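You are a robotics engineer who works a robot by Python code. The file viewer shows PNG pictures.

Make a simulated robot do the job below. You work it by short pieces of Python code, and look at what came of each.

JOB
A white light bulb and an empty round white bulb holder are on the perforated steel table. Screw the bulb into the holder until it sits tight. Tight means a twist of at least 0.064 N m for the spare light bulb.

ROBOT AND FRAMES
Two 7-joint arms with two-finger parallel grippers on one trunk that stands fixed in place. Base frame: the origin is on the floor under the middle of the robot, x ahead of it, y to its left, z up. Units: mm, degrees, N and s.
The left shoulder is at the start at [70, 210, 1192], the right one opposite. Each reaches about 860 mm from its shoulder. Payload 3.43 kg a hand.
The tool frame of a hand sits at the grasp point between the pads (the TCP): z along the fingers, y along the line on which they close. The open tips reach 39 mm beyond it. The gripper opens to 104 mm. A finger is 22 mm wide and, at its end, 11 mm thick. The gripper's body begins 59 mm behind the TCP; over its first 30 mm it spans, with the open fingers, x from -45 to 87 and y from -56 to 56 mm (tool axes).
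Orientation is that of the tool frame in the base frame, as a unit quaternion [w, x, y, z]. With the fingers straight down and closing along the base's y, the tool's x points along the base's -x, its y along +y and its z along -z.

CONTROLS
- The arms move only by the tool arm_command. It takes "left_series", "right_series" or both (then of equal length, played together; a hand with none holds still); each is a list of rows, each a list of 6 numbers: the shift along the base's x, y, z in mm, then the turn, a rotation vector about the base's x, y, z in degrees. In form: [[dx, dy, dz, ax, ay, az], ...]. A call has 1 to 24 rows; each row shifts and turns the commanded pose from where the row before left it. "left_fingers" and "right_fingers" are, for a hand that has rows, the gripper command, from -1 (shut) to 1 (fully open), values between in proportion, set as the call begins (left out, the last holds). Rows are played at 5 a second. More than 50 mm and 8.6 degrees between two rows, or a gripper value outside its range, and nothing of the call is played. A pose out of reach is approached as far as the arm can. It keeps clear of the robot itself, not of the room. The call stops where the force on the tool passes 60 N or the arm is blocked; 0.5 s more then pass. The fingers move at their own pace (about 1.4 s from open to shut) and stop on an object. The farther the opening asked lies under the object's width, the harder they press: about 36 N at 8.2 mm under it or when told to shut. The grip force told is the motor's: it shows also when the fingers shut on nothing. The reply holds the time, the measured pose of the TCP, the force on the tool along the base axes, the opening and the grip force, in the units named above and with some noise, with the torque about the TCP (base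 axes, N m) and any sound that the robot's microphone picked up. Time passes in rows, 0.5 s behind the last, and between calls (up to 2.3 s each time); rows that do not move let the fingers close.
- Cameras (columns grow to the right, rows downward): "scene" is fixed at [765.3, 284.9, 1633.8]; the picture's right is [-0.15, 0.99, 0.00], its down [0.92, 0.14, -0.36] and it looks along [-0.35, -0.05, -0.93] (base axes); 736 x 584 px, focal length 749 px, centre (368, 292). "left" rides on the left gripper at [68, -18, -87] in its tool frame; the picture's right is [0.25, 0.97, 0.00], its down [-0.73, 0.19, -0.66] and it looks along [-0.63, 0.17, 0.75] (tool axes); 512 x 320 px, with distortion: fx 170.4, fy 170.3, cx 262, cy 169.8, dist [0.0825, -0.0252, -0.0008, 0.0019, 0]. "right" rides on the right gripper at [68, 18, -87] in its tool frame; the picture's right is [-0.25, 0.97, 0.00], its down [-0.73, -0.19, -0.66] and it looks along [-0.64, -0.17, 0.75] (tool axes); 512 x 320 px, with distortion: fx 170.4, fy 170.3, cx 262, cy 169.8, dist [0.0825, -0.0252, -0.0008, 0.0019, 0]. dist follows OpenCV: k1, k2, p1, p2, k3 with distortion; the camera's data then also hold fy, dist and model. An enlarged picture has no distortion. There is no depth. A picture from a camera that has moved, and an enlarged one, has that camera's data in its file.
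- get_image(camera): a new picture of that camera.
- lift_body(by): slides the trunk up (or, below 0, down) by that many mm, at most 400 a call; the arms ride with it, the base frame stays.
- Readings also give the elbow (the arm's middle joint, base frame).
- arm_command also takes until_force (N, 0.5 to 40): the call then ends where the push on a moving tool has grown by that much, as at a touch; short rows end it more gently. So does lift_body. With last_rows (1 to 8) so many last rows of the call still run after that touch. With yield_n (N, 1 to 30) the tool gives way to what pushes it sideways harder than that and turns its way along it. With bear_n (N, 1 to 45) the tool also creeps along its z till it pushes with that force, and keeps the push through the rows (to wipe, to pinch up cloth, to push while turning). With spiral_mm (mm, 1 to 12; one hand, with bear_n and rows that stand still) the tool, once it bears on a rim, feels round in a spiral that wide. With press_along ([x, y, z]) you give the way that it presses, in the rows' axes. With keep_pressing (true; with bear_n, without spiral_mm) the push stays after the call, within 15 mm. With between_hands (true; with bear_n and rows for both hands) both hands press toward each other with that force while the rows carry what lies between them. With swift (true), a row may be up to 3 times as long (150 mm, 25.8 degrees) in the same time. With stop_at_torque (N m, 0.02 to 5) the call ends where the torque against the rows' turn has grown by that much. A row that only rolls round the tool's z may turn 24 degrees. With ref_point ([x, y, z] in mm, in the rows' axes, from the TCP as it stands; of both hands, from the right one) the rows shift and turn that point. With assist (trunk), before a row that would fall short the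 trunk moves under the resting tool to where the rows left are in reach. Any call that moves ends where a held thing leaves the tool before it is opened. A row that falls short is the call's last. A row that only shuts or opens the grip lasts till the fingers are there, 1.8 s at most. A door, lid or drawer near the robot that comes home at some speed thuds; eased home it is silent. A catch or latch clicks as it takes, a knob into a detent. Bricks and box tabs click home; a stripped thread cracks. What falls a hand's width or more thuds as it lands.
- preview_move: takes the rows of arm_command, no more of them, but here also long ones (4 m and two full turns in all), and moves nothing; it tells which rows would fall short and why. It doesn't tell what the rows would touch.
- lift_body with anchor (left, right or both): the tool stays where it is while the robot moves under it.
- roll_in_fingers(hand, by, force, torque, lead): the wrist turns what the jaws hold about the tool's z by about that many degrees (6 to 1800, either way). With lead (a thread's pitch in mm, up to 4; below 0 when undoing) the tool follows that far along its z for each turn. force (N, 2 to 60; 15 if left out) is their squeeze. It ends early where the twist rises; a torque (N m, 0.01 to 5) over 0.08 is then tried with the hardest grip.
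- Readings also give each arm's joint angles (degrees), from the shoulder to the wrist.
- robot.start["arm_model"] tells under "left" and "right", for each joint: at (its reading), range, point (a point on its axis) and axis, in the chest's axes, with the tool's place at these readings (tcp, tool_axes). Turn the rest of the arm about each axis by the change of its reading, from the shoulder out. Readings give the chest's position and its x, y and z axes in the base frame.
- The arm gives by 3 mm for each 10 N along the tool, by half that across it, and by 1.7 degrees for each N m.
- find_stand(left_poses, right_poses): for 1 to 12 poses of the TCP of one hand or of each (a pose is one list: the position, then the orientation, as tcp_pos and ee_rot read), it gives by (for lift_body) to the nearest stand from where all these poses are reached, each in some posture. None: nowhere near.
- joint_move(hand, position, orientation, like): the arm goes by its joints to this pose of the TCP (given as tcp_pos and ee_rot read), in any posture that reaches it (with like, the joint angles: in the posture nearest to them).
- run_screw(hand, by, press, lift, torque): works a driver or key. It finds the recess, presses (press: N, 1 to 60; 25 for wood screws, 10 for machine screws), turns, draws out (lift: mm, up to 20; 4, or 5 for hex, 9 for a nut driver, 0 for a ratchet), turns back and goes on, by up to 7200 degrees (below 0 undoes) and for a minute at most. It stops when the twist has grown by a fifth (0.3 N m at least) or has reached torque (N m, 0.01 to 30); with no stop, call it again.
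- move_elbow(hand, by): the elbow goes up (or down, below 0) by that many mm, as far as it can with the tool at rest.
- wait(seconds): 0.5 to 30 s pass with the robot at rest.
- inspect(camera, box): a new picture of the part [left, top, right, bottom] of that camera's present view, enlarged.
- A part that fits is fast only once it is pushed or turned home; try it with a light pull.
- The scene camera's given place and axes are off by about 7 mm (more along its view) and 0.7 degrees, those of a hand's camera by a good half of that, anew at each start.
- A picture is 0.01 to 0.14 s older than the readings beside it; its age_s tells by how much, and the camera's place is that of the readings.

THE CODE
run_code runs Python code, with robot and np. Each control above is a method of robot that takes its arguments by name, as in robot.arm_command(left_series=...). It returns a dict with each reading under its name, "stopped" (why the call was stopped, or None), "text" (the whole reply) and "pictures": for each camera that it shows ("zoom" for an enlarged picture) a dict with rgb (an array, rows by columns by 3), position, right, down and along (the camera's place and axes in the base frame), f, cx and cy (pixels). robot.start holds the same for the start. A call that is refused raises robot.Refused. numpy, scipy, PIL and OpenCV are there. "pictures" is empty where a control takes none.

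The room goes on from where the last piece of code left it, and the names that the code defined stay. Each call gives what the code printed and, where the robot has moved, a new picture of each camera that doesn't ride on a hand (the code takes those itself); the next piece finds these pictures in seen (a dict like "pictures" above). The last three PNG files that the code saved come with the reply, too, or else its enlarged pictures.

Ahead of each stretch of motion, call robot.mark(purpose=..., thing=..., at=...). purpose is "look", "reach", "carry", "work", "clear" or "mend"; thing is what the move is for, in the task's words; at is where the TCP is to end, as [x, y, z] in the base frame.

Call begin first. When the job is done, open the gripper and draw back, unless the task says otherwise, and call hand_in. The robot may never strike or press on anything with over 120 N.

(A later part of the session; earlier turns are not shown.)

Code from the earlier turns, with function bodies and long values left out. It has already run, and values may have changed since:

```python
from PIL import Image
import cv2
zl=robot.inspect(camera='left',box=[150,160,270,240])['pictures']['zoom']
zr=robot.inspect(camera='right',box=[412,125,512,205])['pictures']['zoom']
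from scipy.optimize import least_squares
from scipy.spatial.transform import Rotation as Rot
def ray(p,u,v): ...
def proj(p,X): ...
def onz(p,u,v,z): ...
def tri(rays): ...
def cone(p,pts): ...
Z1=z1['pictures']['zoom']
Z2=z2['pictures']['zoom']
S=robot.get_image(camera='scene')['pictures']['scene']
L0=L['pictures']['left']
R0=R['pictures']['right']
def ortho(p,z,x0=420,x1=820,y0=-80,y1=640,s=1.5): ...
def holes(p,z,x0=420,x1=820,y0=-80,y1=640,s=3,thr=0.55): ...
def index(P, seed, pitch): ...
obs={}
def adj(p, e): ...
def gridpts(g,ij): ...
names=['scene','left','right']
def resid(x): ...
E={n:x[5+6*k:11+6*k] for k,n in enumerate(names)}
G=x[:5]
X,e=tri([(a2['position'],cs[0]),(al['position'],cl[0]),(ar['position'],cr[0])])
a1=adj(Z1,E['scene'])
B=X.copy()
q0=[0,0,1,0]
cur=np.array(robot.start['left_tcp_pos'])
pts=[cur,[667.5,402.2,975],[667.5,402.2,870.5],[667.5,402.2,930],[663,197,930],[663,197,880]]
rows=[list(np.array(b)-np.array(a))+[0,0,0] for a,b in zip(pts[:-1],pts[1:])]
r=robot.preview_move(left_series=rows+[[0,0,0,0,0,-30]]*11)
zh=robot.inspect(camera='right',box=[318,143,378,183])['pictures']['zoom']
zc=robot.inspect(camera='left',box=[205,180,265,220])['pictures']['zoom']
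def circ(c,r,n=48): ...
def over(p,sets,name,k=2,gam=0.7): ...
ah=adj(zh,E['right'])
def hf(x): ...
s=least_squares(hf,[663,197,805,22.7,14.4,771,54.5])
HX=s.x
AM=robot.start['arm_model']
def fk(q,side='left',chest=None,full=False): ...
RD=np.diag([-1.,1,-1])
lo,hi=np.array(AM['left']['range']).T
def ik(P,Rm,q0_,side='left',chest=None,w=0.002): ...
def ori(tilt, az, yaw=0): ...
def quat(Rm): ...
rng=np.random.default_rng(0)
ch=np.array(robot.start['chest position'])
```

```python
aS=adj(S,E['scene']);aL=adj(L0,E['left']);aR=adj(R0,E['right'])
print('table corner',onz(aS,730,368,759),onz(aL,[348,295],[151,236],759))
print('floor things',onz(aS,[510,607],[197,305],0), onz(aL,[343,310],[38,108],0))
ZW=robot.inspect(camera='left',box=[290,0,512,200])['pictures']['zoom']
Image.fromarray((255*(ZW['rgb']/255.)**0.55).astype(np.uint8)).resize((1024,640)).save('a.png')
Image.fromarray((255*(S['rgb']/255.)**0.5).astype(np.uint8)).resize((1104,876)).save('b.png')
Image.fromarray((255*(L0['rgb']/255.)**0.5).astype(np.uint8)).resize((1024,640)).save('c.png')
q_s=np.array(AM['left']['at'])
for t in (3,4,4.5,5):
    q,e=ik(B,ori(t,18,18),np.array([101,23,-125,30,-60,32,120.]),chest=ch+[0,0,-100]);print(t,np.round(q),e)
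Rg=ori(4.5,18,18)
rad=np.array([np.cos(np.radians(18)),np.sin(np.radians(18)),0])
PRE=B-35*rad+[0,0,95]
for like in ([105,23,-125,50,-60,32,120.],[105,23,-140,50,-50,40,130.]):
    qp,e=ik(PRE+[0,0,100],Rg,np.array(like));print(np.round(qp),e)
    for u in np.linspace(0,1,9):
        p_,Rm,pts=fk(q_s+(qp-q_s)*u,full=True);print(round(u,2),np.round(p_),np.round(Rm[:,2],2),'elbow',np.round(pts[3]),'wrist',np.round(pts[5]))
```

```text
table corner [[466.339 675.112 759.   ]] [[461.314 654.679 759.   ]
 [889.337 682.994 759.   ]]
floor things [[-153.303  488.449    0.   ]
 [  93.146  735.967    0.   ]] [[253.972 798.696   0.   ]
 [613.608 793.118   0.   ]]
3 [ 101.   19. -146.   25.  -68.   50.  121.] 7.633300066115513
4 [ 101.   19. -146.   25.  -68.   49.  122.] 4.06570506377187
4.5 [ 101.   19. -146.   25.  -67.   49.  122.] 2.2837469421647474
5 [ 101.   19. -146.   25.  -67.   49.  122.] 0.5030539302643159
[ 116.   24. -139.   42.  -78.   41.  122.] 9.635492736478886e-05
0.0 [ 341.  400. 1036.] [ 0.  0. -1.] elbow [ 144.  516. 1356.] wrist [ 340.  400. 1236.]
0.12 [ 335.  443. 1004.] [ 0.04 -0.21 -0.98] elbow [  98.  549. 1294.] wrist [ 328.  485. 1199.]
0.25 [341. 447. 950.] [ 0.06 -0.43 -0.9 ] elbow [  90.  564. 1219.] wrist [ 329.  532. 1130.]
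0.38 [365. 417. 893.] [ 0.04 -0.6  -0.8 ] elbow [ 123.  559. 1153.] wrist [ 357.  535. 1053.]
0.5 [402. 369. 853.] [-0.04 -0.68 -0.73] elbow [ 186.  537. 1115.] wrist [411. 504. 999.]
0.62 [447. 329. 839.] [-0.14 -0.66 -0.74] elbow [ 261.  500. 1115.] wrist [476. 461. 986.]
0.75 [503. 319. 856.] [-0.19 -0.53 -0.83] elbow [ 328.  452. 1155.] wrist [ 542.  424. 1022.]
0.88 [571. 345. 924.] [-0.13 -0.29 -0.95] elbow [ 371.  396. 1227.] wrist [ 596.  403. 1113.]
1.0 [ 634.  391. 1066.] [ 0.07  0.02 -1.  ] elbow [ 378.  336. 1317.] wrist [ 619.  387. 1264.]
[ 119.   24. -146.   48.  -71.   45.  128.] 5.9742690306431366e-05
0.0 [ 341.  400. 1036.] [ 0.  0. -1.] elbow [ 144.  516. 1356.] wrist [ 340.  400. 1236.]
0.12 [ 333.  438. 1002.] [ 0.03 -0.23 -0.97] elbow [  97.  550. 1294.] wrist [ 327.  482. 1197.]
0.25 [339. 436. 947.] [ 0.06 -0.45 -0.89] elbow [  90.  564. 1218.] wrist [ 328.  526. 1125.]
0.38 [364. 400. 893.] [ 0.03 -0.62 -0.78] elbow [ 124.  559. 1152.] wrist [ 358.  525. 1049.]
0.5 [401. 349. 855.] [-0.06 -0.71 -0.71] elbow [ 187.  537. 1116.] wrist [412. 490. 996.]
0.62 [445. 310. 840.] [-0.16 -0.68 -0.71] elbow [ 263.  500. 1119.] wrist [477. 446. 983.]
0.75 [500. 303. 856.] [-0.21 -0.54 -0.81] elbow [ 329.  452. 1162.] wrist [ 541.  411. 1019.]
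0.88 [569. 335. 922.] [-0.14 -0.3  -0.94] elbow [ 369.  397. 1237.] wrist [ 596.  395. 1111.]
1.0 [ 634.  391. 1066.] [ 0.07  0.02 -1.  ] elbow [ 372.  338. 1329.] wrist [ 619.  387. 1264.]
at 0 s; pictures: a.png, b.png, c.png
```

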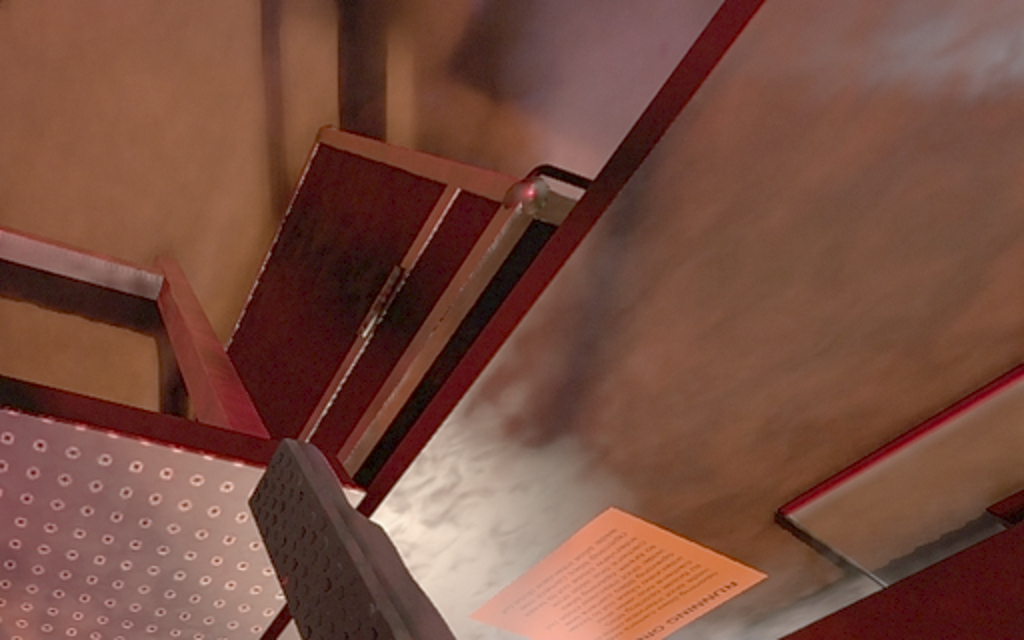

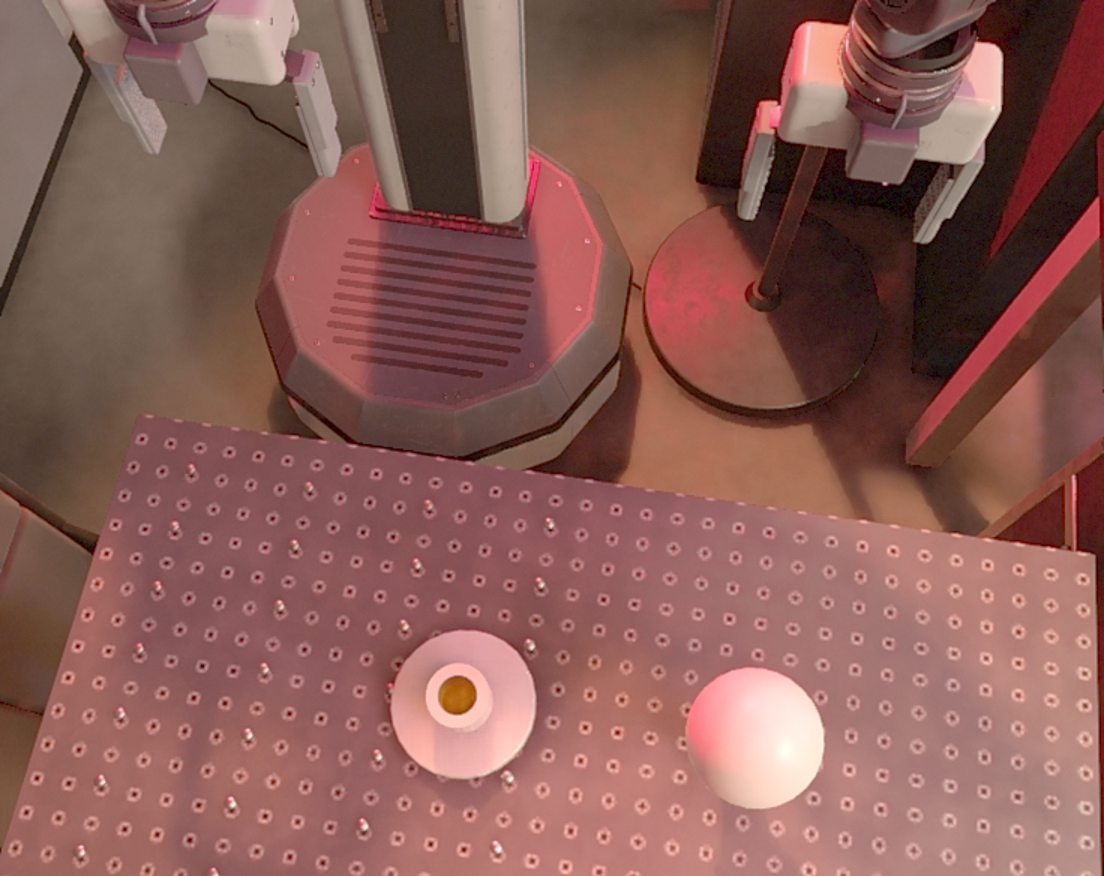

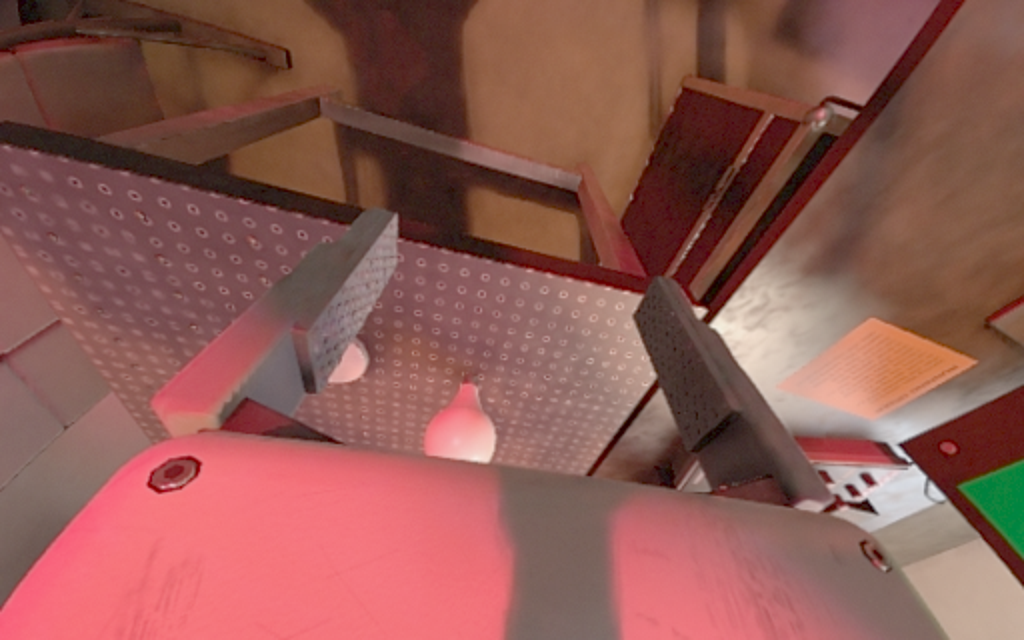

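```python
fam={'A':[101,19,-140,30,-60,45,122.],'A2':[96,30,-93,32,-80,0,110.],'B':[105,10,143,40,46,43,-150.],'C':[70,20,13,30,-30,-97,30.]}
for n,q_ in fam.items():
    for dz in (-60,-100,-140,-180):
        q,e=ik(B,ori(0,18,18),np.array(q_),chest=ch+[0,0,dz]);q2,e2=ik(np.array([663.6,197.6,900]),ori(0,18,18),q,chest=ch+[0,0,dz])
        print(n,dz,np.round(q),round(e,1),np.round(q2),round(e2,1))
for t in (1,2):
    print(t,robot.find_stand(left_poses=[list(B)+quat(ori(t,18,18))])['text'])
```

```text
A -60 [  97.   19. -146.   25.  -65.   50.  123.] 15.6 [ 101.    4. -131.   32.  -76.   40.  137.] 0.0
A -100 [ 101.   19. -146.   26.  -70.   50.  121.] 18.4 [ 103.    1. -137.   26.  -81.   48.  132.] 0.0
A -140 [ 105.   19. -146.   28.  -74.   50.  118.] 23.1 [ 110.    1. -146.   34.  -74.   57.  139.] 0.1
A -180 [ 110.   19. -146.   29.  -78.   51.  116.] 29.8 [ 114.    1. -146.   36.  -77.   58.  138.] 8.0
A2 -60 [  97.   19. -146.   25.  -65.   50.  123.] 15.6 [ 101.    4. -131.   32.  -76.   40.  137.] 0.0
A2 -100 [ 101.   19. -146.   26.  -70.   50.  121.] 18.4 [ 103.    1. -137.   26.  -81.   48.  132.] 0.0
A2 -140 [ 105.   19. -146.   28.  -74.   50.  118.] 23.1 [ 110.    1. -146.   34.  -74.   57.  139.] 0.1
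A2 -180 [ 110.   19. -146.   29.  -78.   51.  116.] 29.8 [ 114.    1. -146.   36.  -77.   58.  138.] 8.0
B -60 [  98.   17.  146.   28.   59.   53. -129.] 12.2 [ 102.   -7.  134.   37.   72.   41. -103.] 0.0
B -100 [ 103.   16.  146.   31.   61.   56. -129.] 12.9 [ 107.   -6.  140.   38.   71.   48. -105.] 0.0
B -140 [ 107.   16.  146.   33.   62.   58. -129.] 15.7 [ 110.   -3.  146.   33.   75.   56. -100.] 0.6
B -180 [ 112.   16.  146.   35.   63.   61. -129.] 20.4 [114.  -3. 146.  35.  78.  57. -98.] 8.7
C -60 [  69.   19.   17.   32.  -39. -104.   33.] 0.0 [  78.    3.   25.   16.  -83. -114.   92.] 0.2
C -100 [  73.   19.   19.   31.  -44. -109.   37.] 0.0 [  87.    6.   14.    4.  -83. -104.   95.] 0.0
C -140 [  80.   20.   20.   23.  -50. -111.   44.] 0.0 [  91.    5.   23.    3.  -81. -113.   94.] 0.0
C -180 [  84.   20.   20.   22.  -49. -114.   42.] 0.0 [  95.    5.   22.    3.  -72. -114.   85.] 7.1
1 by: None
2 by: -100.0
at 0 s; pictures: scene
```

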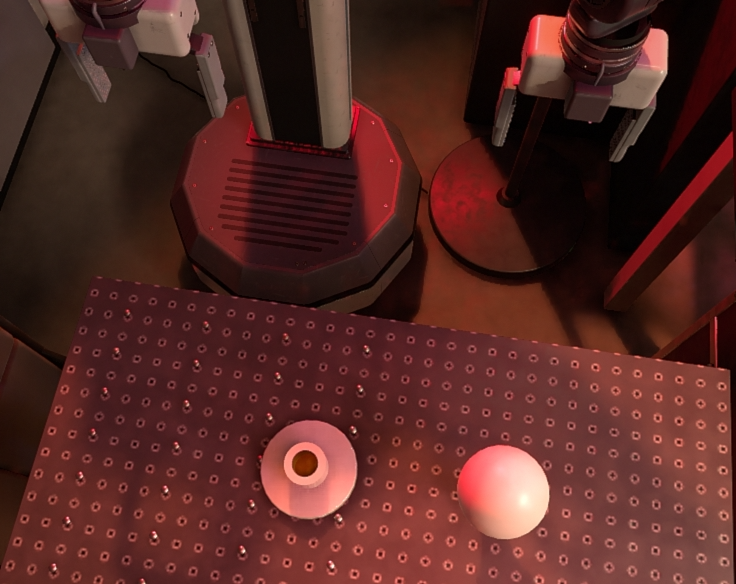

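```python
for yaw in range(-180,180,30):
    print(yaw,robot.find_stand(left_poses=[list(B)+quat(ori(0,18,yaw))])['text'],robot.find_stand(left_poses=[[663.6,197.6,900]+quat(ori(0,18,yaw))])['text'],robot.find_stand(left_poses=[list(B+[0,0,70])+quat(ori(0,18,yaw))])['text'])
for dz in (40,0,-30,-60,-100):
  for ex in (0,5,10):
    q,e=ik(B+ex*rad,ori(0,18,18),np.array(fam['C']),chest=ch+[0,0,dz]);print(dz,ex,np.round(q),round(e,1),np.round(fk(q,chest=ch+[0,0,dz],full=True)[2][3]))
```

```text
-180 by: None by: -100.0 by: None
-150 by: None by: -100.0 by: None
-120 by: None by: -100.0 by: None
-90 by: None by: -100.0 by: None
-60 by: None by: -100.0 by: None
-30 by: None by: -100.0 by: None
0 by: None by: -100.0 by: None
30 by: None by: -100.0 by: None
60 by: None by: -100.0 by: None
90 by: None by: -100.0 by: None
120 by: None by: -100.0 by: None
150 by: None by: -100.0 by: None
40 0 [ 65.  19.   7.  21. -23. -87.  21.] 0.0 [ 385.  328. 1115.]
40 5 [ 67.  19.   6.  16. -16. -84.  14.] 0.0 [ 391.  325. 1130.]
40 10 [ 70.  17.   6.  11.  -0. -81.   0.] 1.4 [ 398.  315. 1144.]
0 0 [ 65.  19.  11.  28. -31. -95.  27.] 0.0 [ 385.  331. 1077.]
0 5 [ 67.  19.   9.  24. -28. -92.  25.] 0.0 [ 388.  331. 1089.]
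0 10 [ 69.  19.   7.  19. -23. -90.  20.] 0.0 [ 392.  330. 1101.]
-30 0 [  66.   19.   14.   31.  -34. -100.   29.] 0.0 [ 387.  330. 1053.]
-30 5 [ 68.  19.  12.  28. -32. -98.  27.] 0.0 [ 390.  332. 1063.]
-30 10 [ 70.  19.  10.  24. -28. -95.  25.] 0.0 [ 393.  332. 1075.]
-60 0 [  69.   19.   17.   32.  -39. -104.   33.] 0.0 [ 391.  331. 1037.]
-60 5 [  69.   19.   14.   30.  -34. -103.   29.] 0.0 [ 392.  330. 1041.]
-60 10 [  71.   19.   12.   26.  -31. -100.   27.] 0.0 [ 395.  332. 1053.]
-100 0 [  73.   19.   19.   31.  -44. -109.   37.] 0.0 [ 397.  331. 1020.]
-100 5 [  74.   19.   16.   28.  -40. -107.   34.] 0.0 [ 397.  334. 1029.]
-100 10 [  75.   19.   14.   26.  -35. -105.   30.] 0.0 [ 398.  334. 1034.]
at 0 s; pictures: scene
```

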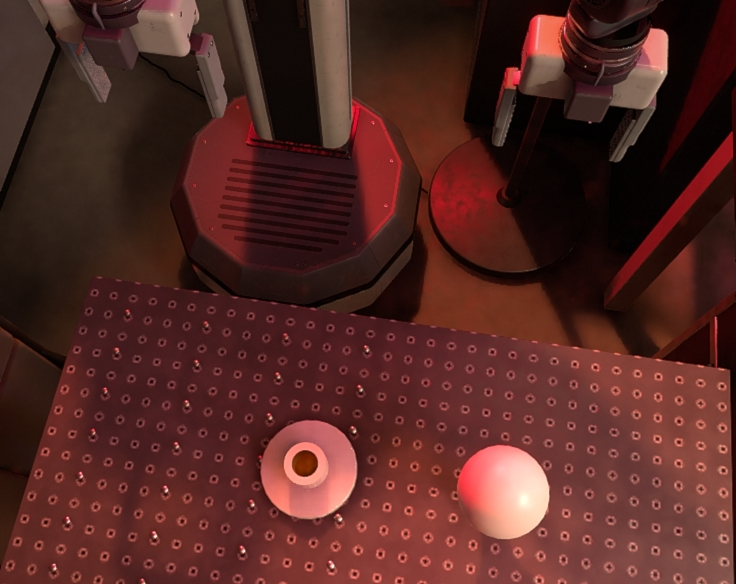

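```python
H=np.array([663.6,197.6,805.4])
def best(P,Rm,q0_,dz=0):
    mid=(lo+hi)/2;half=(hi-lo)/2
    def f(q):
        p,Rq=fk(q,'left',ch+[0,0,dz])
        return np.r_[p-P,300*Rot.from_matrix(Rq@Rm.T).as_rotvec(),1.0/(np.minimum(q-lo,hi-q)[:6]+1)]
    s=least_squares(f,np.clip(q0_,lo+1.01,hi-1.01),bounds=(lo+1,hi-1),max_nfev=200)
    return s.x,np.linalg.norm(s.fun[:6])
for n,q_,Rm in (('C',[65,19,11,28,-31,-95,140.],ori(0,18,130)),('A',fam['A'],ori(5,18,18)),('B',[100,16,143,35,55,50,130.],ori(5,18,-72))):
    print(n)
    for P_,dz in ((B+[0,0,95],0),(B+[0,0,95],40),(B,0),(B,40),(np.r_[H[:2],925],0),(np.r_[H[:2],925],55),(np.r_[H[:2],893],0),(np.r_[H[:2],893],55)):
        q,e=best(P_,Rm,np.array(q_),dz);print('  ',np.round(P_),dz,np.round(q),round(e,1))
    qp,e=best(B+[0,0,95],Rm,np.array(q_))
    for u in np.linspace(0,1,7):
        p_,Rq,pts=fk(q_s+(qp-q_s)*u,full=True);print('     ',round(u,2),np.round(p_),np.round(Rq[:,2],2),'elbow',np.round(pts[3]),'wrist',np.round(pts[5]))
```

```text
C
   [667. 402. 966.] 0 [  78.   22.   13.   18.  -53. -101.  159.] 0.0
   [667. 402. 966.] 40 [ 73.  21.  13.  22. -48. -98. 154.] 0.0
   [667. 402. 871.] 0 [ 65.  19.  11.  28. -32. -95. 139.] 0.0
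   [667. 402. 871.] 40 [ 61.  16.   8.  29.  -0. -91. 112.] 0.0
   [664. 198. 925.] 0 [  64.   -2.   19.   43.  -51. -114.  171.] 10.2
   [664. 198. 925.] 55 [  58.   -1.   16.   45.  -50. -108.  171.] 0.0
   [664. 198. 893.] 0 [  60.   -2.   19.   47.  -51. -113.  171.] 0.0
   [664. 198. 893.] 55 [  57.    1.   11.   41.  -48. -101.  171.] 0.0
      0.0 [ 341.  400. 1036.] [ 0.  0. -1.] elbow [ 144.  516. 1356.] wrist [ 340.  400. 1236.]
      0.17 [ 471.  499. 1113.] [ 0.6   0.03 -0.8 ] elbow [  98.  554. 1277.] wrist [ 352.  493. 1273.]
      0.33 [ 514.  639. 1159.] [ 0.81  0.27 -0.53] elbow [ 101.  564. 1186.] wrist [ 353.  585. 1265.]
      0.5 [ 525.  734. 1108.] [ 0.72  0.46 -0.52] elbow [ 153.  546. 1111.] wrist [ 382.  642. 1212.]
      0.67 [ 569.  717. 1004.] [ 0.54  0.4  -0.74] elbow [ 238.  501. 1075.] wrist [ 461.  636. 1151.]
      0.83 [636. 584. 941.] [ 0.32  0.16 -0.94] elbow [ 328.  433. 1091.] wrist [ 572.  553. 1128.]
      1.0 [667. 402. 966.] [ 0.  0. -1.] elbow [ 396.  347. 1154.] wrist [ 667.  402. 1165.]
A
   [667. 402. 966.] 0 [ 100.   19. -146.   25.  -67.   49.  122.] 0.2
   [667. 402. 966.] 40 [  96.   19. -142.   23.  -65.   46.  123.] 0.0
   [667. 402. 871.] 0 [  89.   18. -143.   21.  -58.   45.  127.] 0.0
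   [667. 402. 871.] 40 [  85.   18. -146.   19.  -50.   47.  132.] 1.0
   [664. 198. 925.] 0 [ 102.   11. -128.   51.  -66.   26.  151.] 0.0
   [664. 198. 925.] 55 [  95.   11. -125.   47.  -64.   22.  149.] 0.0
   [664. 198. 893.] 0 [  98.   11. -126.   49.  -65.   24.  150.] 0.0
   [664. 198. 893.] 55 [  90.   10. -124.   42.  -63.   20.  147.] 0.0
      0.0 [ 341.  400. 1036.] [ 0.  0. -1.] elbow [ 144.  516. 1356.] wrist [ 340.  400. 1236.]
      0.17 [335. 451. 972.] [ 0.03 -0.33 -0.94] elbow [  95.  558. 1262.] wrist [ 329.  516. 1160.]
      0.33 [345. 436. 872.] [ 0.04 -0.6  -0.8 ] elbow [ 111.  562. 1158.] wrist [ 338.  555. 1032.]
      0.5 [378. 376. 787.] [-0.05 -0.72 -0.69] elbow [ 184.  530. 1086.] wrist [388. 520. 924.]
      0.67 [432. 335. 747.] [-0.19 -0.66 -0.72] elbow [ 283.  470. 1076.] wrist [469. 467. 891.]
      0.83 [531. 354. 785.] [-0.19 -0.4  -0.9 ] elbow [ 369.  392. 1129.] wrist [569. 434. 964.]
      1.0 [667. 402. 966.] [ 0.08  0.03 -1.  ] elbow [ 411.  306. 1227.] wrist [ 651.  397. 1164.]
B
   [667. 402. 966.] 0 [101.  15. 140.  29.  64.  48. 145.] 0.0
   [667. 402. 966.] 40 [ 97.  16. 139.  27.  62.  45. 145.] 0.0
   [667. 402. 871.] 0 [ 90.  16. 143.  24.  56.  44. 141.] 0.0
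   [667. 402. 871.] 40 [ 86.  17. 146.  22.  51.  44. 138.] 3.0
   [664. 198. 925.] 0 [103. -15. 131.  54.  60.  30. 154.] 0.0
   [664. 198. 925.] 55 [ 96. -15. 129.  50.  58.  26. 156.] 0.0
   [664. 198. 893.] 0 [ 99. -15. 130.  52.  58.  28. 154.] 0.0
   [664. 198. 893.] 55 [ 91. -14. 125.  45.  59.  23. 159.] 0.0
      0.0 [ 341.  400. 1036.] [ 0.  0. -1.] elbow [ 144.  516. 1356.] wrist [ 340.  400. 1236.]
      0.17 [ 467.  343. 1327.] [ 0.74 -0.56 -0.37] elbow [  86.  554. 1282.] wrist [ 319.  454. 1401.]
      0.33 [ 251.  481. 1614.] [ 0.46 -0.54  0.71] elbow [  88.  565. 1188.] wrist [ 160.  589. 1473.]
      0.5 [ -60.  731. 1493.] [-0.49 -0.03  0.87] elbow [ 150.  548. 1114.] wrist [  39.  737. 1319.]
      0.67 [ -31.  861. 1077.] [-0.91  0.41  0.03] elbow [ 250.  500. 1092.] wrist [ 152.  780. 1071.]
      0.83 [344. 726. 834.] [-0.49  0.38 -0.78] elbow [ 349.  423. 1137.] wrist [442. 651. 990.]
      1.0 [667. 402. 966.] [ 0.08  0.03 -1.  ] elbow [ 405.  323. 1235.] wrist [ 651.  397. 1164.]
at 0 s; pictures: none, as the robot has not moved
```

```python
Rg=ori(0,0,100)
PRE=B+[0,0,150]
qp,e=best(PRE,Rg,np.array([78,22,13,18,-53,-101,130.]));print(np.round(qp),e)
def show(r):
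    for k in r:
        if k.startswith('left') or k in('stopped','time_s','chest position') or not(k.startswith('right') or k in('text','pictures','chest axes')): print(k,r[k])
robot.mark(purpose='reach',thing='white light bulb',at=[float(v) for v in B])
try:
    r=robot.joint_move(hand='left',position=[float(v) for v in PRE],orientation=quat(Rg),like=[float(v) for v in qp]);show(r)
except robot.Refused as ex: print('refused',ex)
```

```text
[  86.   22.   14.   13.  -54. -105.  130.] 0.00025916345100470415
stopped None
time_s 5.0
left_tcp_pos [671.3, 404.1, 1020.0]
left_ee_rot [0.002, 0.767, -0.642, -0.001]
left_contact_force [0.0, 1.2, 0.2]
left_torque [-0.03, 0.03, 0.01]
left_gripper_width 103.7
left_grip_force 0.1
left_joint angles [86.5, 22.5, 13.2, 11.6, -55.6, -104.4, 131.7]
left_elbow [397.3, 352.7, 1202.7]
trunk travel left (down, up) [-687.0, 253.0]
chest position [5.9, 2.3, 1191.6]
at 5 s; pictures: scene
```

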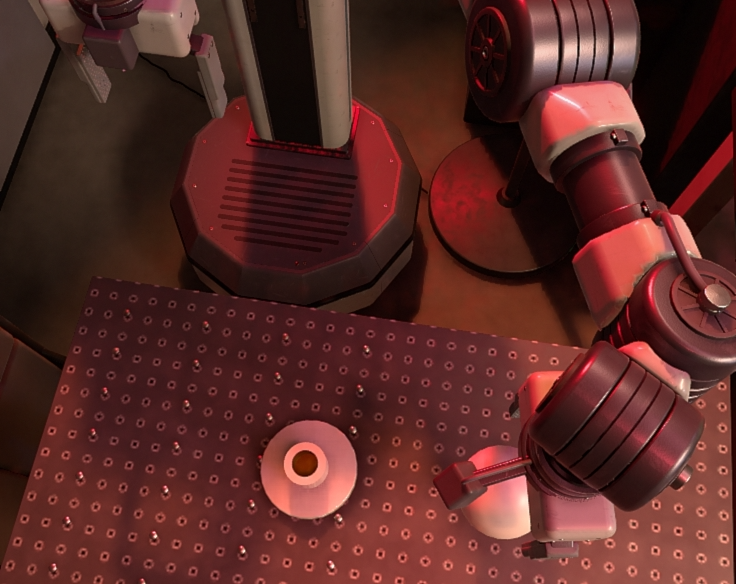

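```python
r1=r
L1=robot.get_image(camera='left')['pictures']['left'];R1=robot.get_image(camera='right')['pictures']['right']
def sil(p,C,rr,n=48):
    d=C-p['position'];D=np.linalg.norm(d);d/=D;a=np.cross(d,[0.3,0.1,1]);a/=np.linalg.norm(a);b=np.cross(d,a)
    t=np.linspace(0,2*np.pi,n,endpoint=False)[:,None];k=rr/D
    return C-d*rr*k+rr*np.sqrt(1-k*k)*(np.cos(t)*a+np.sin(t)*b)
aL1=adj(L1,E['left'])
over(aL1,[sil(aL1,B,44.5),circ(H,23)],'a.png')
uv=proj(aL1,B)[0];print(uv)
zb=robot.inspect(camera='left',box=[int(uv[0]-75),int(uv[1]-47),int(uv[0]+75),int(uv[1]+47)])['pictures']['zoom']
azb=adj(zb,E['left']);over(azb,[sil(azb,B,44.5)],'b.png')
over(adj(R1,E['right']),[circ(H,23)],'c.png')
cur=np.array(r['left_tcp_pos'])
def rowsof(pts): return [[float(v) for v in np.array(b)-np.array(a)]+[0,0,0] for a,b in zip(pts[:-1],pts[1:])]
print(robot.preview_move(left_series=rowsof([cur,B+[0,0,90],B]))['text'])
print(robot.preview_move(left_series=rowsof([cur,B+[0,0,90],B,B+[0,0,60],np.r_[H[:2],930],np.r_[H[:2],900]])+[[0,0,0,0,0,-30]]*10)['text'])
```

```text
[265.566  92.704]
every row is in reach
every row is in reach
at 5 s; pictures: scene, a.png, b.png, c.png
```

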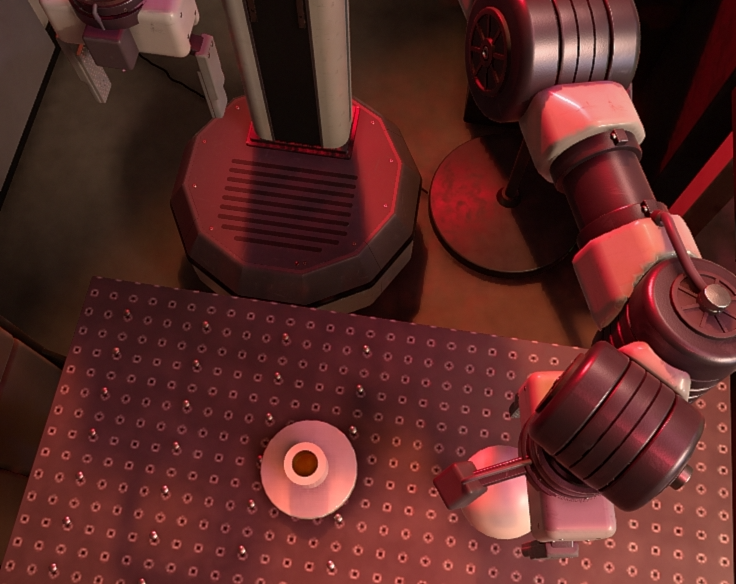

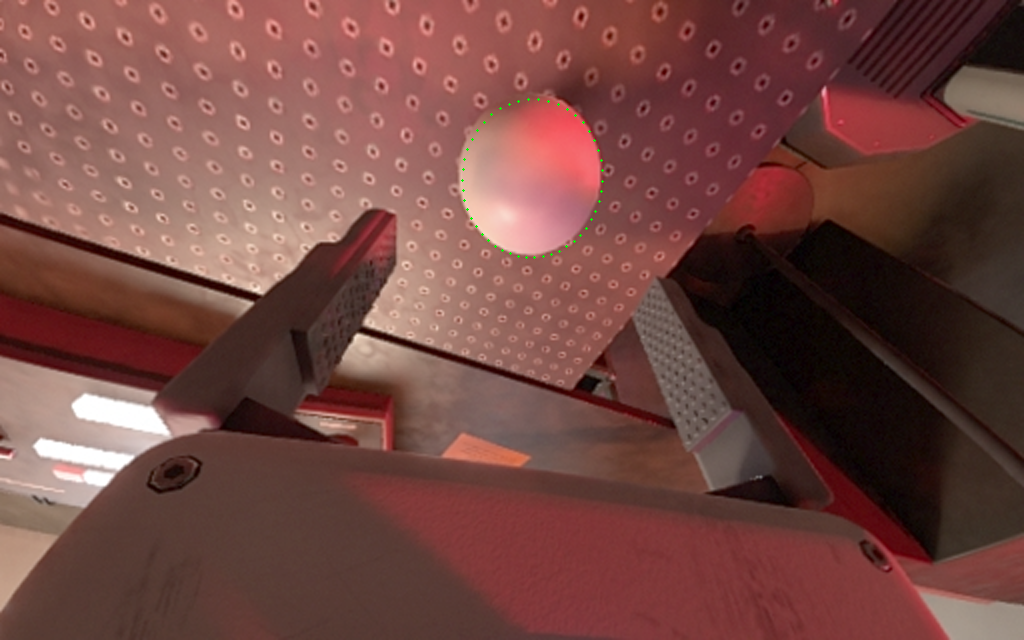

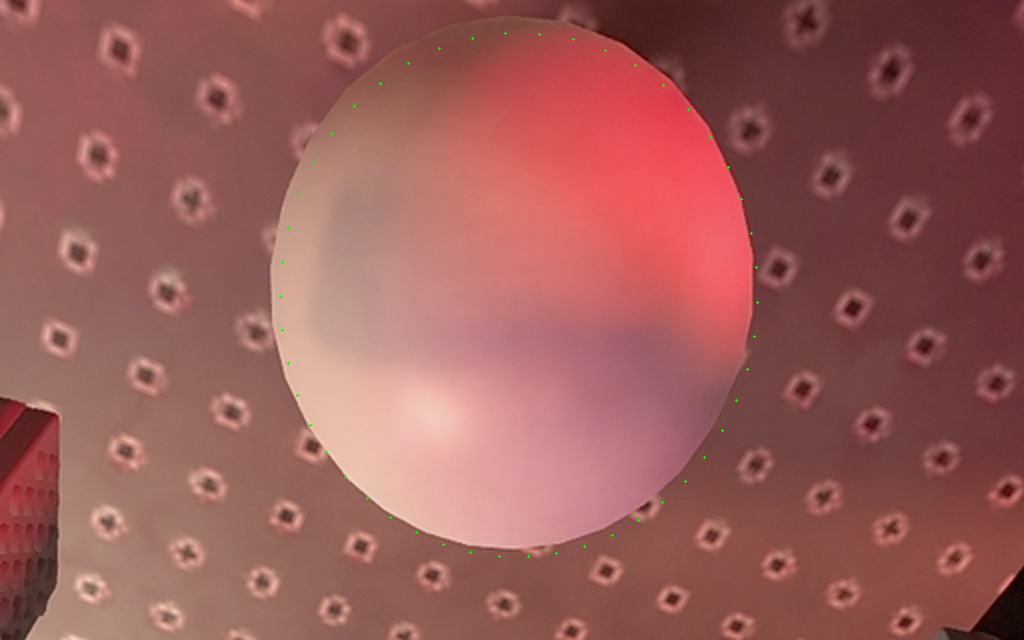

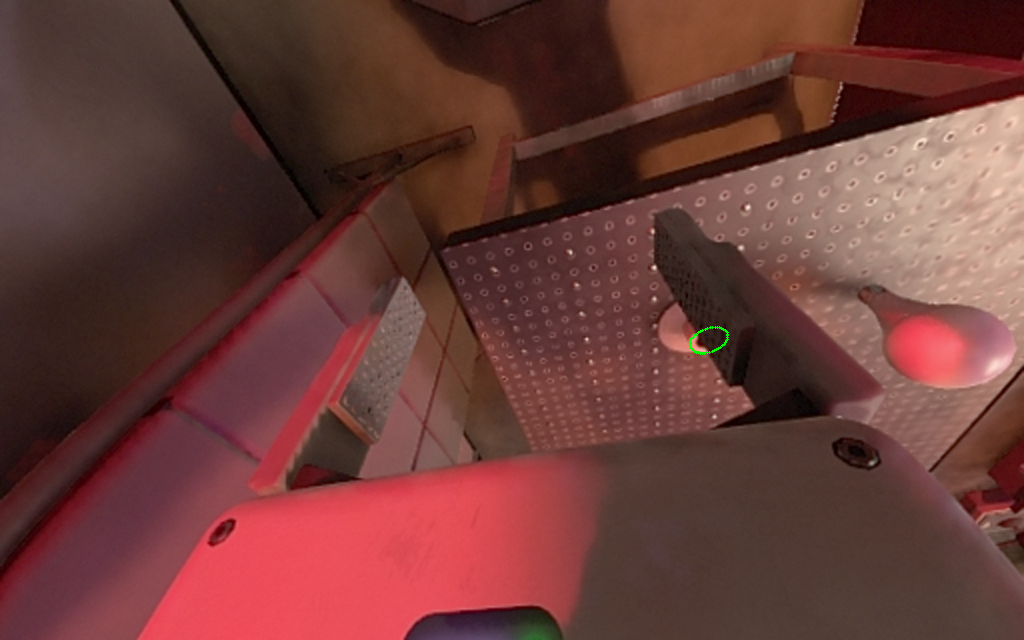

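```python
ZL1=robot.inspect(camera='left',box=[80,0,420,200])['pictures']['zoom']
def gridobs(p,cam,**kw):
    ap=adj(p,E[cam]);P=holes(ap,G[2],**kw)
    c,s_=np.cos(np.radians(G[3])),np.sin(np.radians(G[3]));d=(P[:,:2]-G[:2])/G[4]
    q=np.stack([c*d[:,0]+s_*d[:,1],-s_*d[:,0]+c*d[:,1]],1);ij=np.round(q);res=(q-ij)*G[4]
    ok=np.linalg.norm(res-np.median(res,axis=0),axis=1)<2.5
    Hh,m=cv2.findHomography(ij[ok],P[ok,:2],cv2.RANSAC,0.6);m=m.ravel()>0
    print(m.sum(),'offset',np.median(res[ok],axis=0))
    return (p,ij[ok][m],proj(ap,P[ok][m]))
views=[('scene',)+obs['scene'],('left',)+obs['left'],('right',)+obs['right'],('left',)+gridobs(ZL1,'left',x0=470,x1=900,y0=250,y1=650)]
def bundle():
    global G,E,EV
    def rs(x):
        r=[]
        for k,n in enumerate(names): r.append(x[5+6*k:11+6*k]/(np.array([4,4,7,.4,.4,.4])*(1 if n=='scene' else .55)))
        for j,(n,p_,ij,uv) in enumerate(views):
            k=names.index(n);ev=x[23+6*j:29+6*j]
            r.append(((proj(adj(p_,x[5+6*k:11+6*k]+ev),gridpts(x,ij))-uv)/0.4).ravel());r.append(ev/np.array([.6,.6,.6,.1,.1,.1]))
        r.append([(x[4]-25)/0.1]);return np.concatenate(r)
    s=least_squares(rs,np.r_[G,np.concatenate([E[n] for n in names]),np.zeros(6*len(views))]);x=s.x
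    G=x[:5];E={n:x[5+6*k:11+6*k] for k,n in enumerate(names)};EV=x[23:].reshape(-1,6);print(G,E,EV,sep='\n')
bundle()
def half(pts): return (np.array(pts,float)+.5)/2-.5
sph=[(Z2,0,[(355,98),(182,268),(540,290),(370,464),(235,150),(485,150),(483,415),(235,404)]),
(zl,1,[(262,243),(270,208),(289,186),(403,240),(396,208),(398,268),(264,265)]),
(zr,2,[(300,108),(380,127),(426,195),(400,248),(320,272),(240,258),(190,222),(175,185)]),
(zb,3,half([(510,16),(271,280),(753,285),(510,548),(326,450),(640,63),(690,460),(340,110)]))]
def fitB():
    cs=[(adj(p_,E[views[j][0]]+EV[j]),pts) for p_,j,pts in sph];cs=[(p_,cone(p_,pts)) for p_,pts in cs]
    X,e=tri([(p_['position'],c[0]) for p_,c in cs]);print(X,np.array(e),[round(2*np.linalg.norm(X-p_['position'])*np.sin(c[1]),1) for p_,c in cs]);return X
B=fitB()
a1=adj(Z1,E['scene']+EV[0]);ah=adj(zh,E['right']+EV[2]);HX=least_squares(hf,HX).x;print(HX)
```

```text
181 offset [ 2.199 -0.462]
[492.307 291.393 758.151   0.163  24.952]
{'scene': array([-1.648,  6.957, -0.844,  0.215, -0.176, -0.349]), 'left': array([ 0.013, -1.339, -0.109,  0.26 , -0.132,  0.044]), 'right': array([ 0.23 ,  0.711, -4.292,  0.039, -0.001,  0.03 ])}
[[-0.037  0.157 -0.006  0.013 -0.011 -0.022]
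 [-0.008  0.208 -0.408  0.071 -0.012 -0.042]
 [ 0.017  0.053 -0.104  0.008 -0.     0.006]
 [ 0.009 -0.308  0.406 -0.018 -0.015  0.051]]
[668.627 402.302 869.975] [0.588 0.311 0.778 0.578] [np.float64(89.3), np.float64(89.2), np.float64(87.9), np.float64(88.7)]
[664.875 197.426 804.629  23.435  14.739 770.298  53.887]
at 5 s; pictures: 091_zoom.png
```

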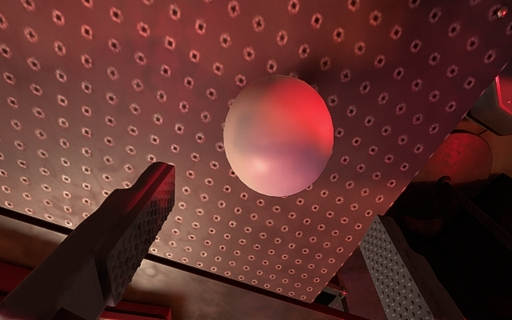

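```python
def Rof(r,side='left'):
    w,x,y,z=r[side+'_ee_rot'];return Rot.from_quat([x,y,z,w]).as_matrix()
def totool(p,r):
    Rm=Rof(r);q=dict(p);q['position']=Rm.T@(p['position']-np.array(r['left_tcp_pos']))
    for k in('right','down','along'): q[k]=Rm.T@p[k]
    return q
tc=totool(adj(L1,E['left']),r1);print(tc['position'])
for y,pts in ((52,[(686,450),(732,410),(633,315),(655,279)]),(-52,[(316,393),(305,337),(397,214),(397,260)])):
    pts=half(pts);d=ray(tc,pts[:,0],pts[:,1]);print(tc['position']+d*((y-tc['position'][1])/d[:,1])[:,None])
```

```text
[ 68.001 -17.591 -86.211]
[[ -9.648  52.    -28.705]
 [ 11.172  52.    -29.464]
 [ -8.792  52.     37.682]
 [ 10.334  52.     37.259]]
[[-11.427 -52.    -27.855]
 [  7.771 -52.    -27.733]
 [  8.136 -52.     43.416]
 [-11.52  -52.     43.777]]
at 5 s; pictures: none, as the robot has not moved
```

```python
def ease(n):
    t=np.linspace(0,1,n+1);return np.diff(3*t*t-2*t**3)
def line(d,n,rot=(0,0,0)):
    return [[float(v) for v in np.r_[d,rot]*w] for w in ease(n)]
GP=B+[0,0,3]
robot.mark(purpose='reach',thing='white light bulb',at=[float(v) for v in GP])
r=robot.arm_command(left_series=line(GP-np.array(r['left_tcp_pos']),9),left_fingers=1);show(r);r2=r
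L2=robot.get_image(camera='left')['pictures']['left'];aL2=adj(L2,E['left'])
over(aL2,[sil(aL2,B,44.5)],'a.png')
zb2=robot.inspect(camera='left',box=[130,80,390,245])['pictures']['zoom'];azb2=adj(zb2,E['left']);over(azb2,[sil(azb2,B,44.5)],'b.png')
zr3=robot.inspect(camera='right',box=[412,125,512,205])['pictures']['zoom'];over(zr3,[],'c.png')
```

```text
stopped None
time_s 7.3
left_tcp_pos [668.8, 399.8, 871.2]
left_ee_rot [0.002, 0.766, -0.643, -0.001]
left_contact_force [0.1, 0.2, -0.9]
left_torque [-0.02, 0.01, -0.01]
left_gripper_width 103.7
left_grip_force 0.1
left_joint angles [70.4, 21.7, 6.4, 17.3, -46.4, -88.6, 123.9]
left_elbow [391.4, 344.2, 1111.2]
left joints allow a turn about the tool's z of [290.0, -130.0]
trunk travel left (down, up) [-687.0, 253.0]
chest position [5.8, 2.3, 1191.6]
at 7 s; pictures: scene, a.png, b.png, c.png
```

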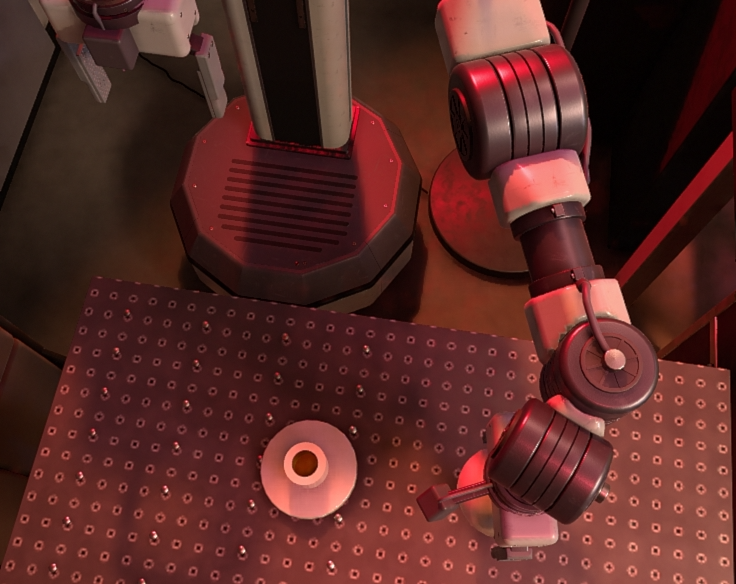

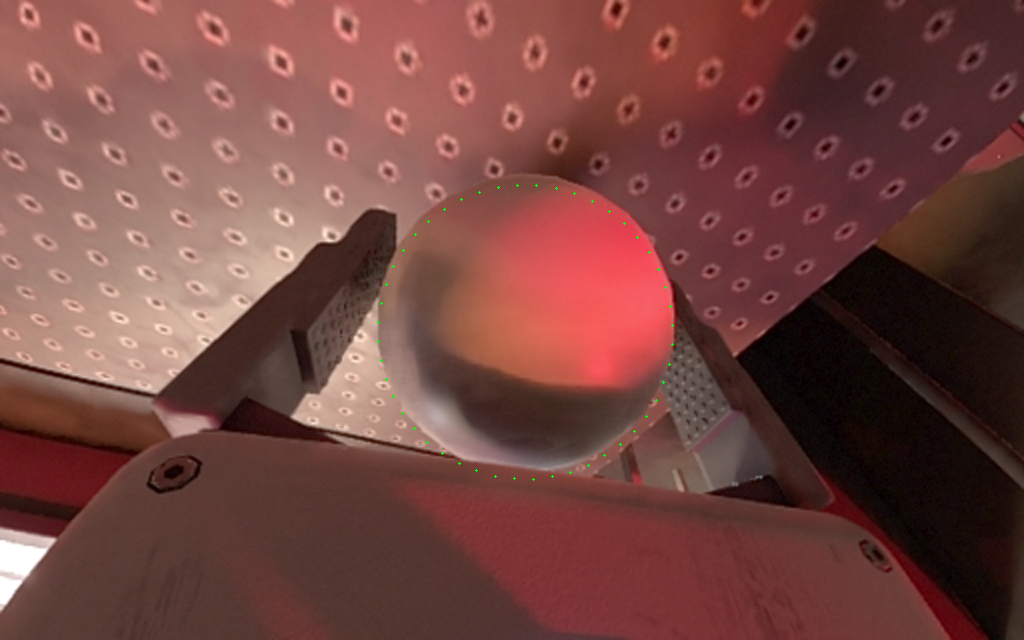

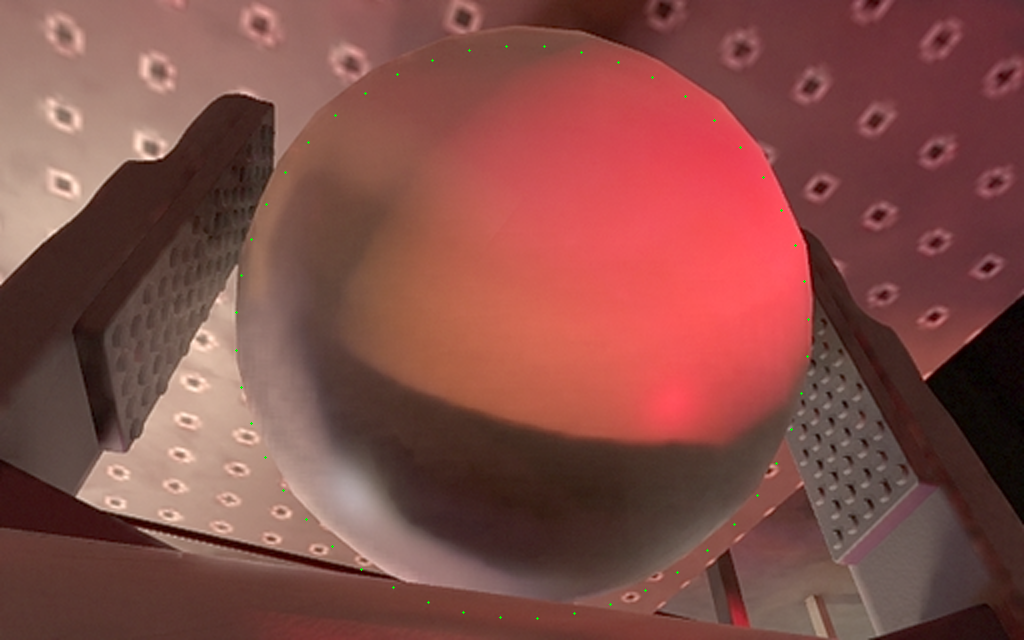

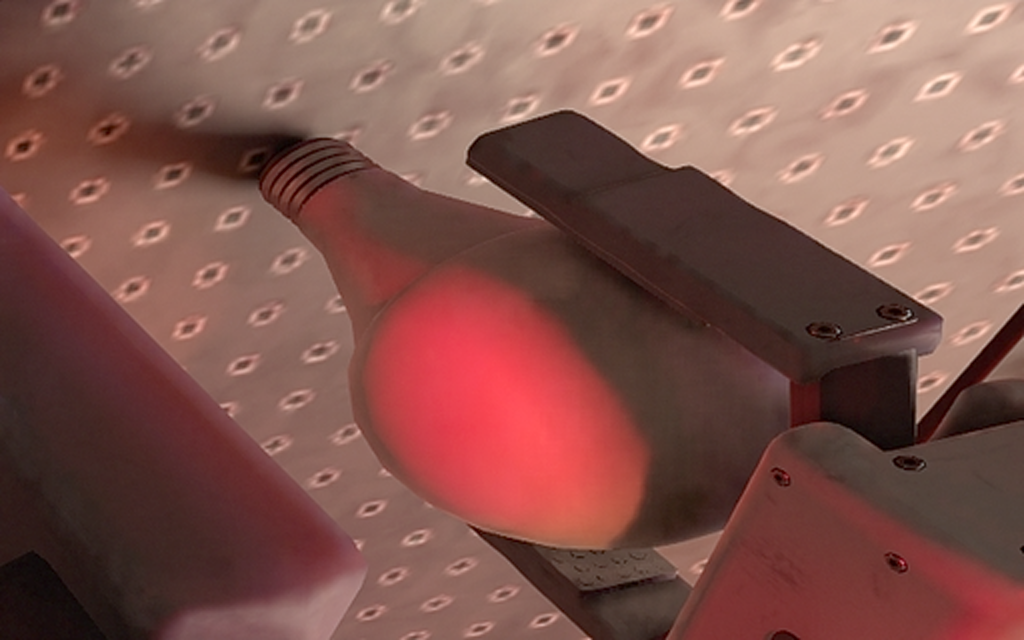

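```python
tz=totool(azb2,r2)
pts=half([(530,26),(236,300),(812,300),(290,135),(380,60),(715,95),(770,165),(790,420),(730,512),(640,578),(290,483),(365,560)])
c=cone(tz,pts);print(c[2],tz['position'])
for D in (88,89,90): print(D,tz['position']+c[0]*D/2/np.sin(c[1]))
ZL2=robot.inspect(camera='left',box=[20,0,490,200])['pictures']['zoom']
views.append(('left',)+gridobs(ZL2,'left',x0=470,x1=900,y0=250,y1=650))
bundle()
sph.append((zb2,4,pts));B=fitB()
tz=totool(adj(zb2,E['left']),r2);c=cone(tz,pts);print(tz['position']+c[0]*44.5/np.sin(c[1]))
g=robot.get_image(camera='left');print(g['text'],g['pictures']['left']['position'],L2['position'])
```

```text
[-0.171 -0.215  0.074  0.212  0.043  0.12  -0.038 -0.053 -0.115  0.04
 -0.132  0.233] [ 67.84  -18.303 -86.212]
88 [ 0.835 -1.123  1.164]
89 [ 0.073 -0.928  2.156]
90 [-0.688 -0.732  3.149]
101 offset [ 0.2   -1.446]
[492.628 291.016 757.798   0.139  24.963]
{'scene': array([-2.18 ,  7.257, -1.   ,  0.214, -0.169, -0.329]), 'left': array([-0.3  , -1.206,  0.1  ,  0.291, -0.142,  0.035]), 'right': array([-0.107,  0.767, -4.015,  0.039, -0.014,  0.045])}
[[-0.049  0.163 -0.007  0.013 -0.011 -0.021]
 [-0.007  0.131 -0.353  0.043 -0.017 -0.015]
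 [-0.008  0.057 -0.098  0.008 -0.003  0.009]
 [ 0.102 -0.847  0.024 -0.024 -0.02   0.078]
 [-0.118  0.626  0.331  0.041  0.007 -0.056]]
[669.257 401.818 869.264] [0.398 0.046 1.137 0.529 1.029] [np.float64(89.3), np.float64(89.3), np.float64(88.0), np.float64(88.9), np.float64(89.4)]
[-0.193 -1.203  2.266]
taken [698.5 337.3 958.2] [698.5 337.3 958.2]
at 7 s; pictures: 097_zoom.png
```

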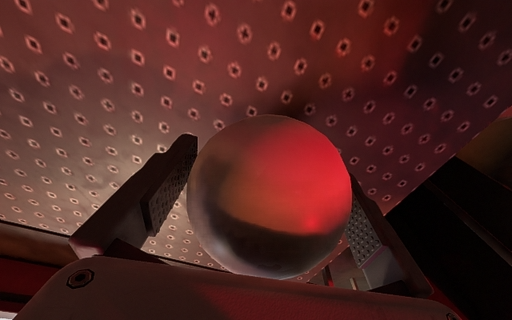

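```python
robot.mark(purpose='reach',thing='white light bulb',at=[669.8,400.5,871.2])
r=robot.arm_command(left_series=[[1.0,0.7,0,0,0,0],[0]*6,[0]*6],left_fingers=85/52-1);show(r);r3=r
zb3=robot.inspect(camera='left',box=[130,80,390,245])['pictures']['zoom'];over(zb3,[],'b.png')
zr4=robot.inspect(camera='right',box=[412,125,512,205])['pictures']['zoom'];over(zr4,[],'c.png')
```

```text
stopped None
time_s 8.3
left_tcp_pos [668.8, 400.9, 870.8]
left_ee_rot [0.003, 0.766, -0.643, -0.001]
left_contact_force [0.0, 0.4, 0.3]
left_mean force [0.2, -0.24, -0.33]
left_torque [0.01, 0.01, -0.01]
left_gripper_width 88.9
left_grip_force 10.4
left_joint angles [70.8, 21.6, 6.1, 16.7, -44.9, -88.4, 122.4]
left_elbow [388.4, 343.5, 1109.6]
left joints allow a turn about the tool's z of [290.0, -130.0]
trunk travel left (down, up) [-687.0, 253.0]
chest position [5.8, 2.3, 1191.6]
at 8 s; pictures: scene, b.png, c.png
```

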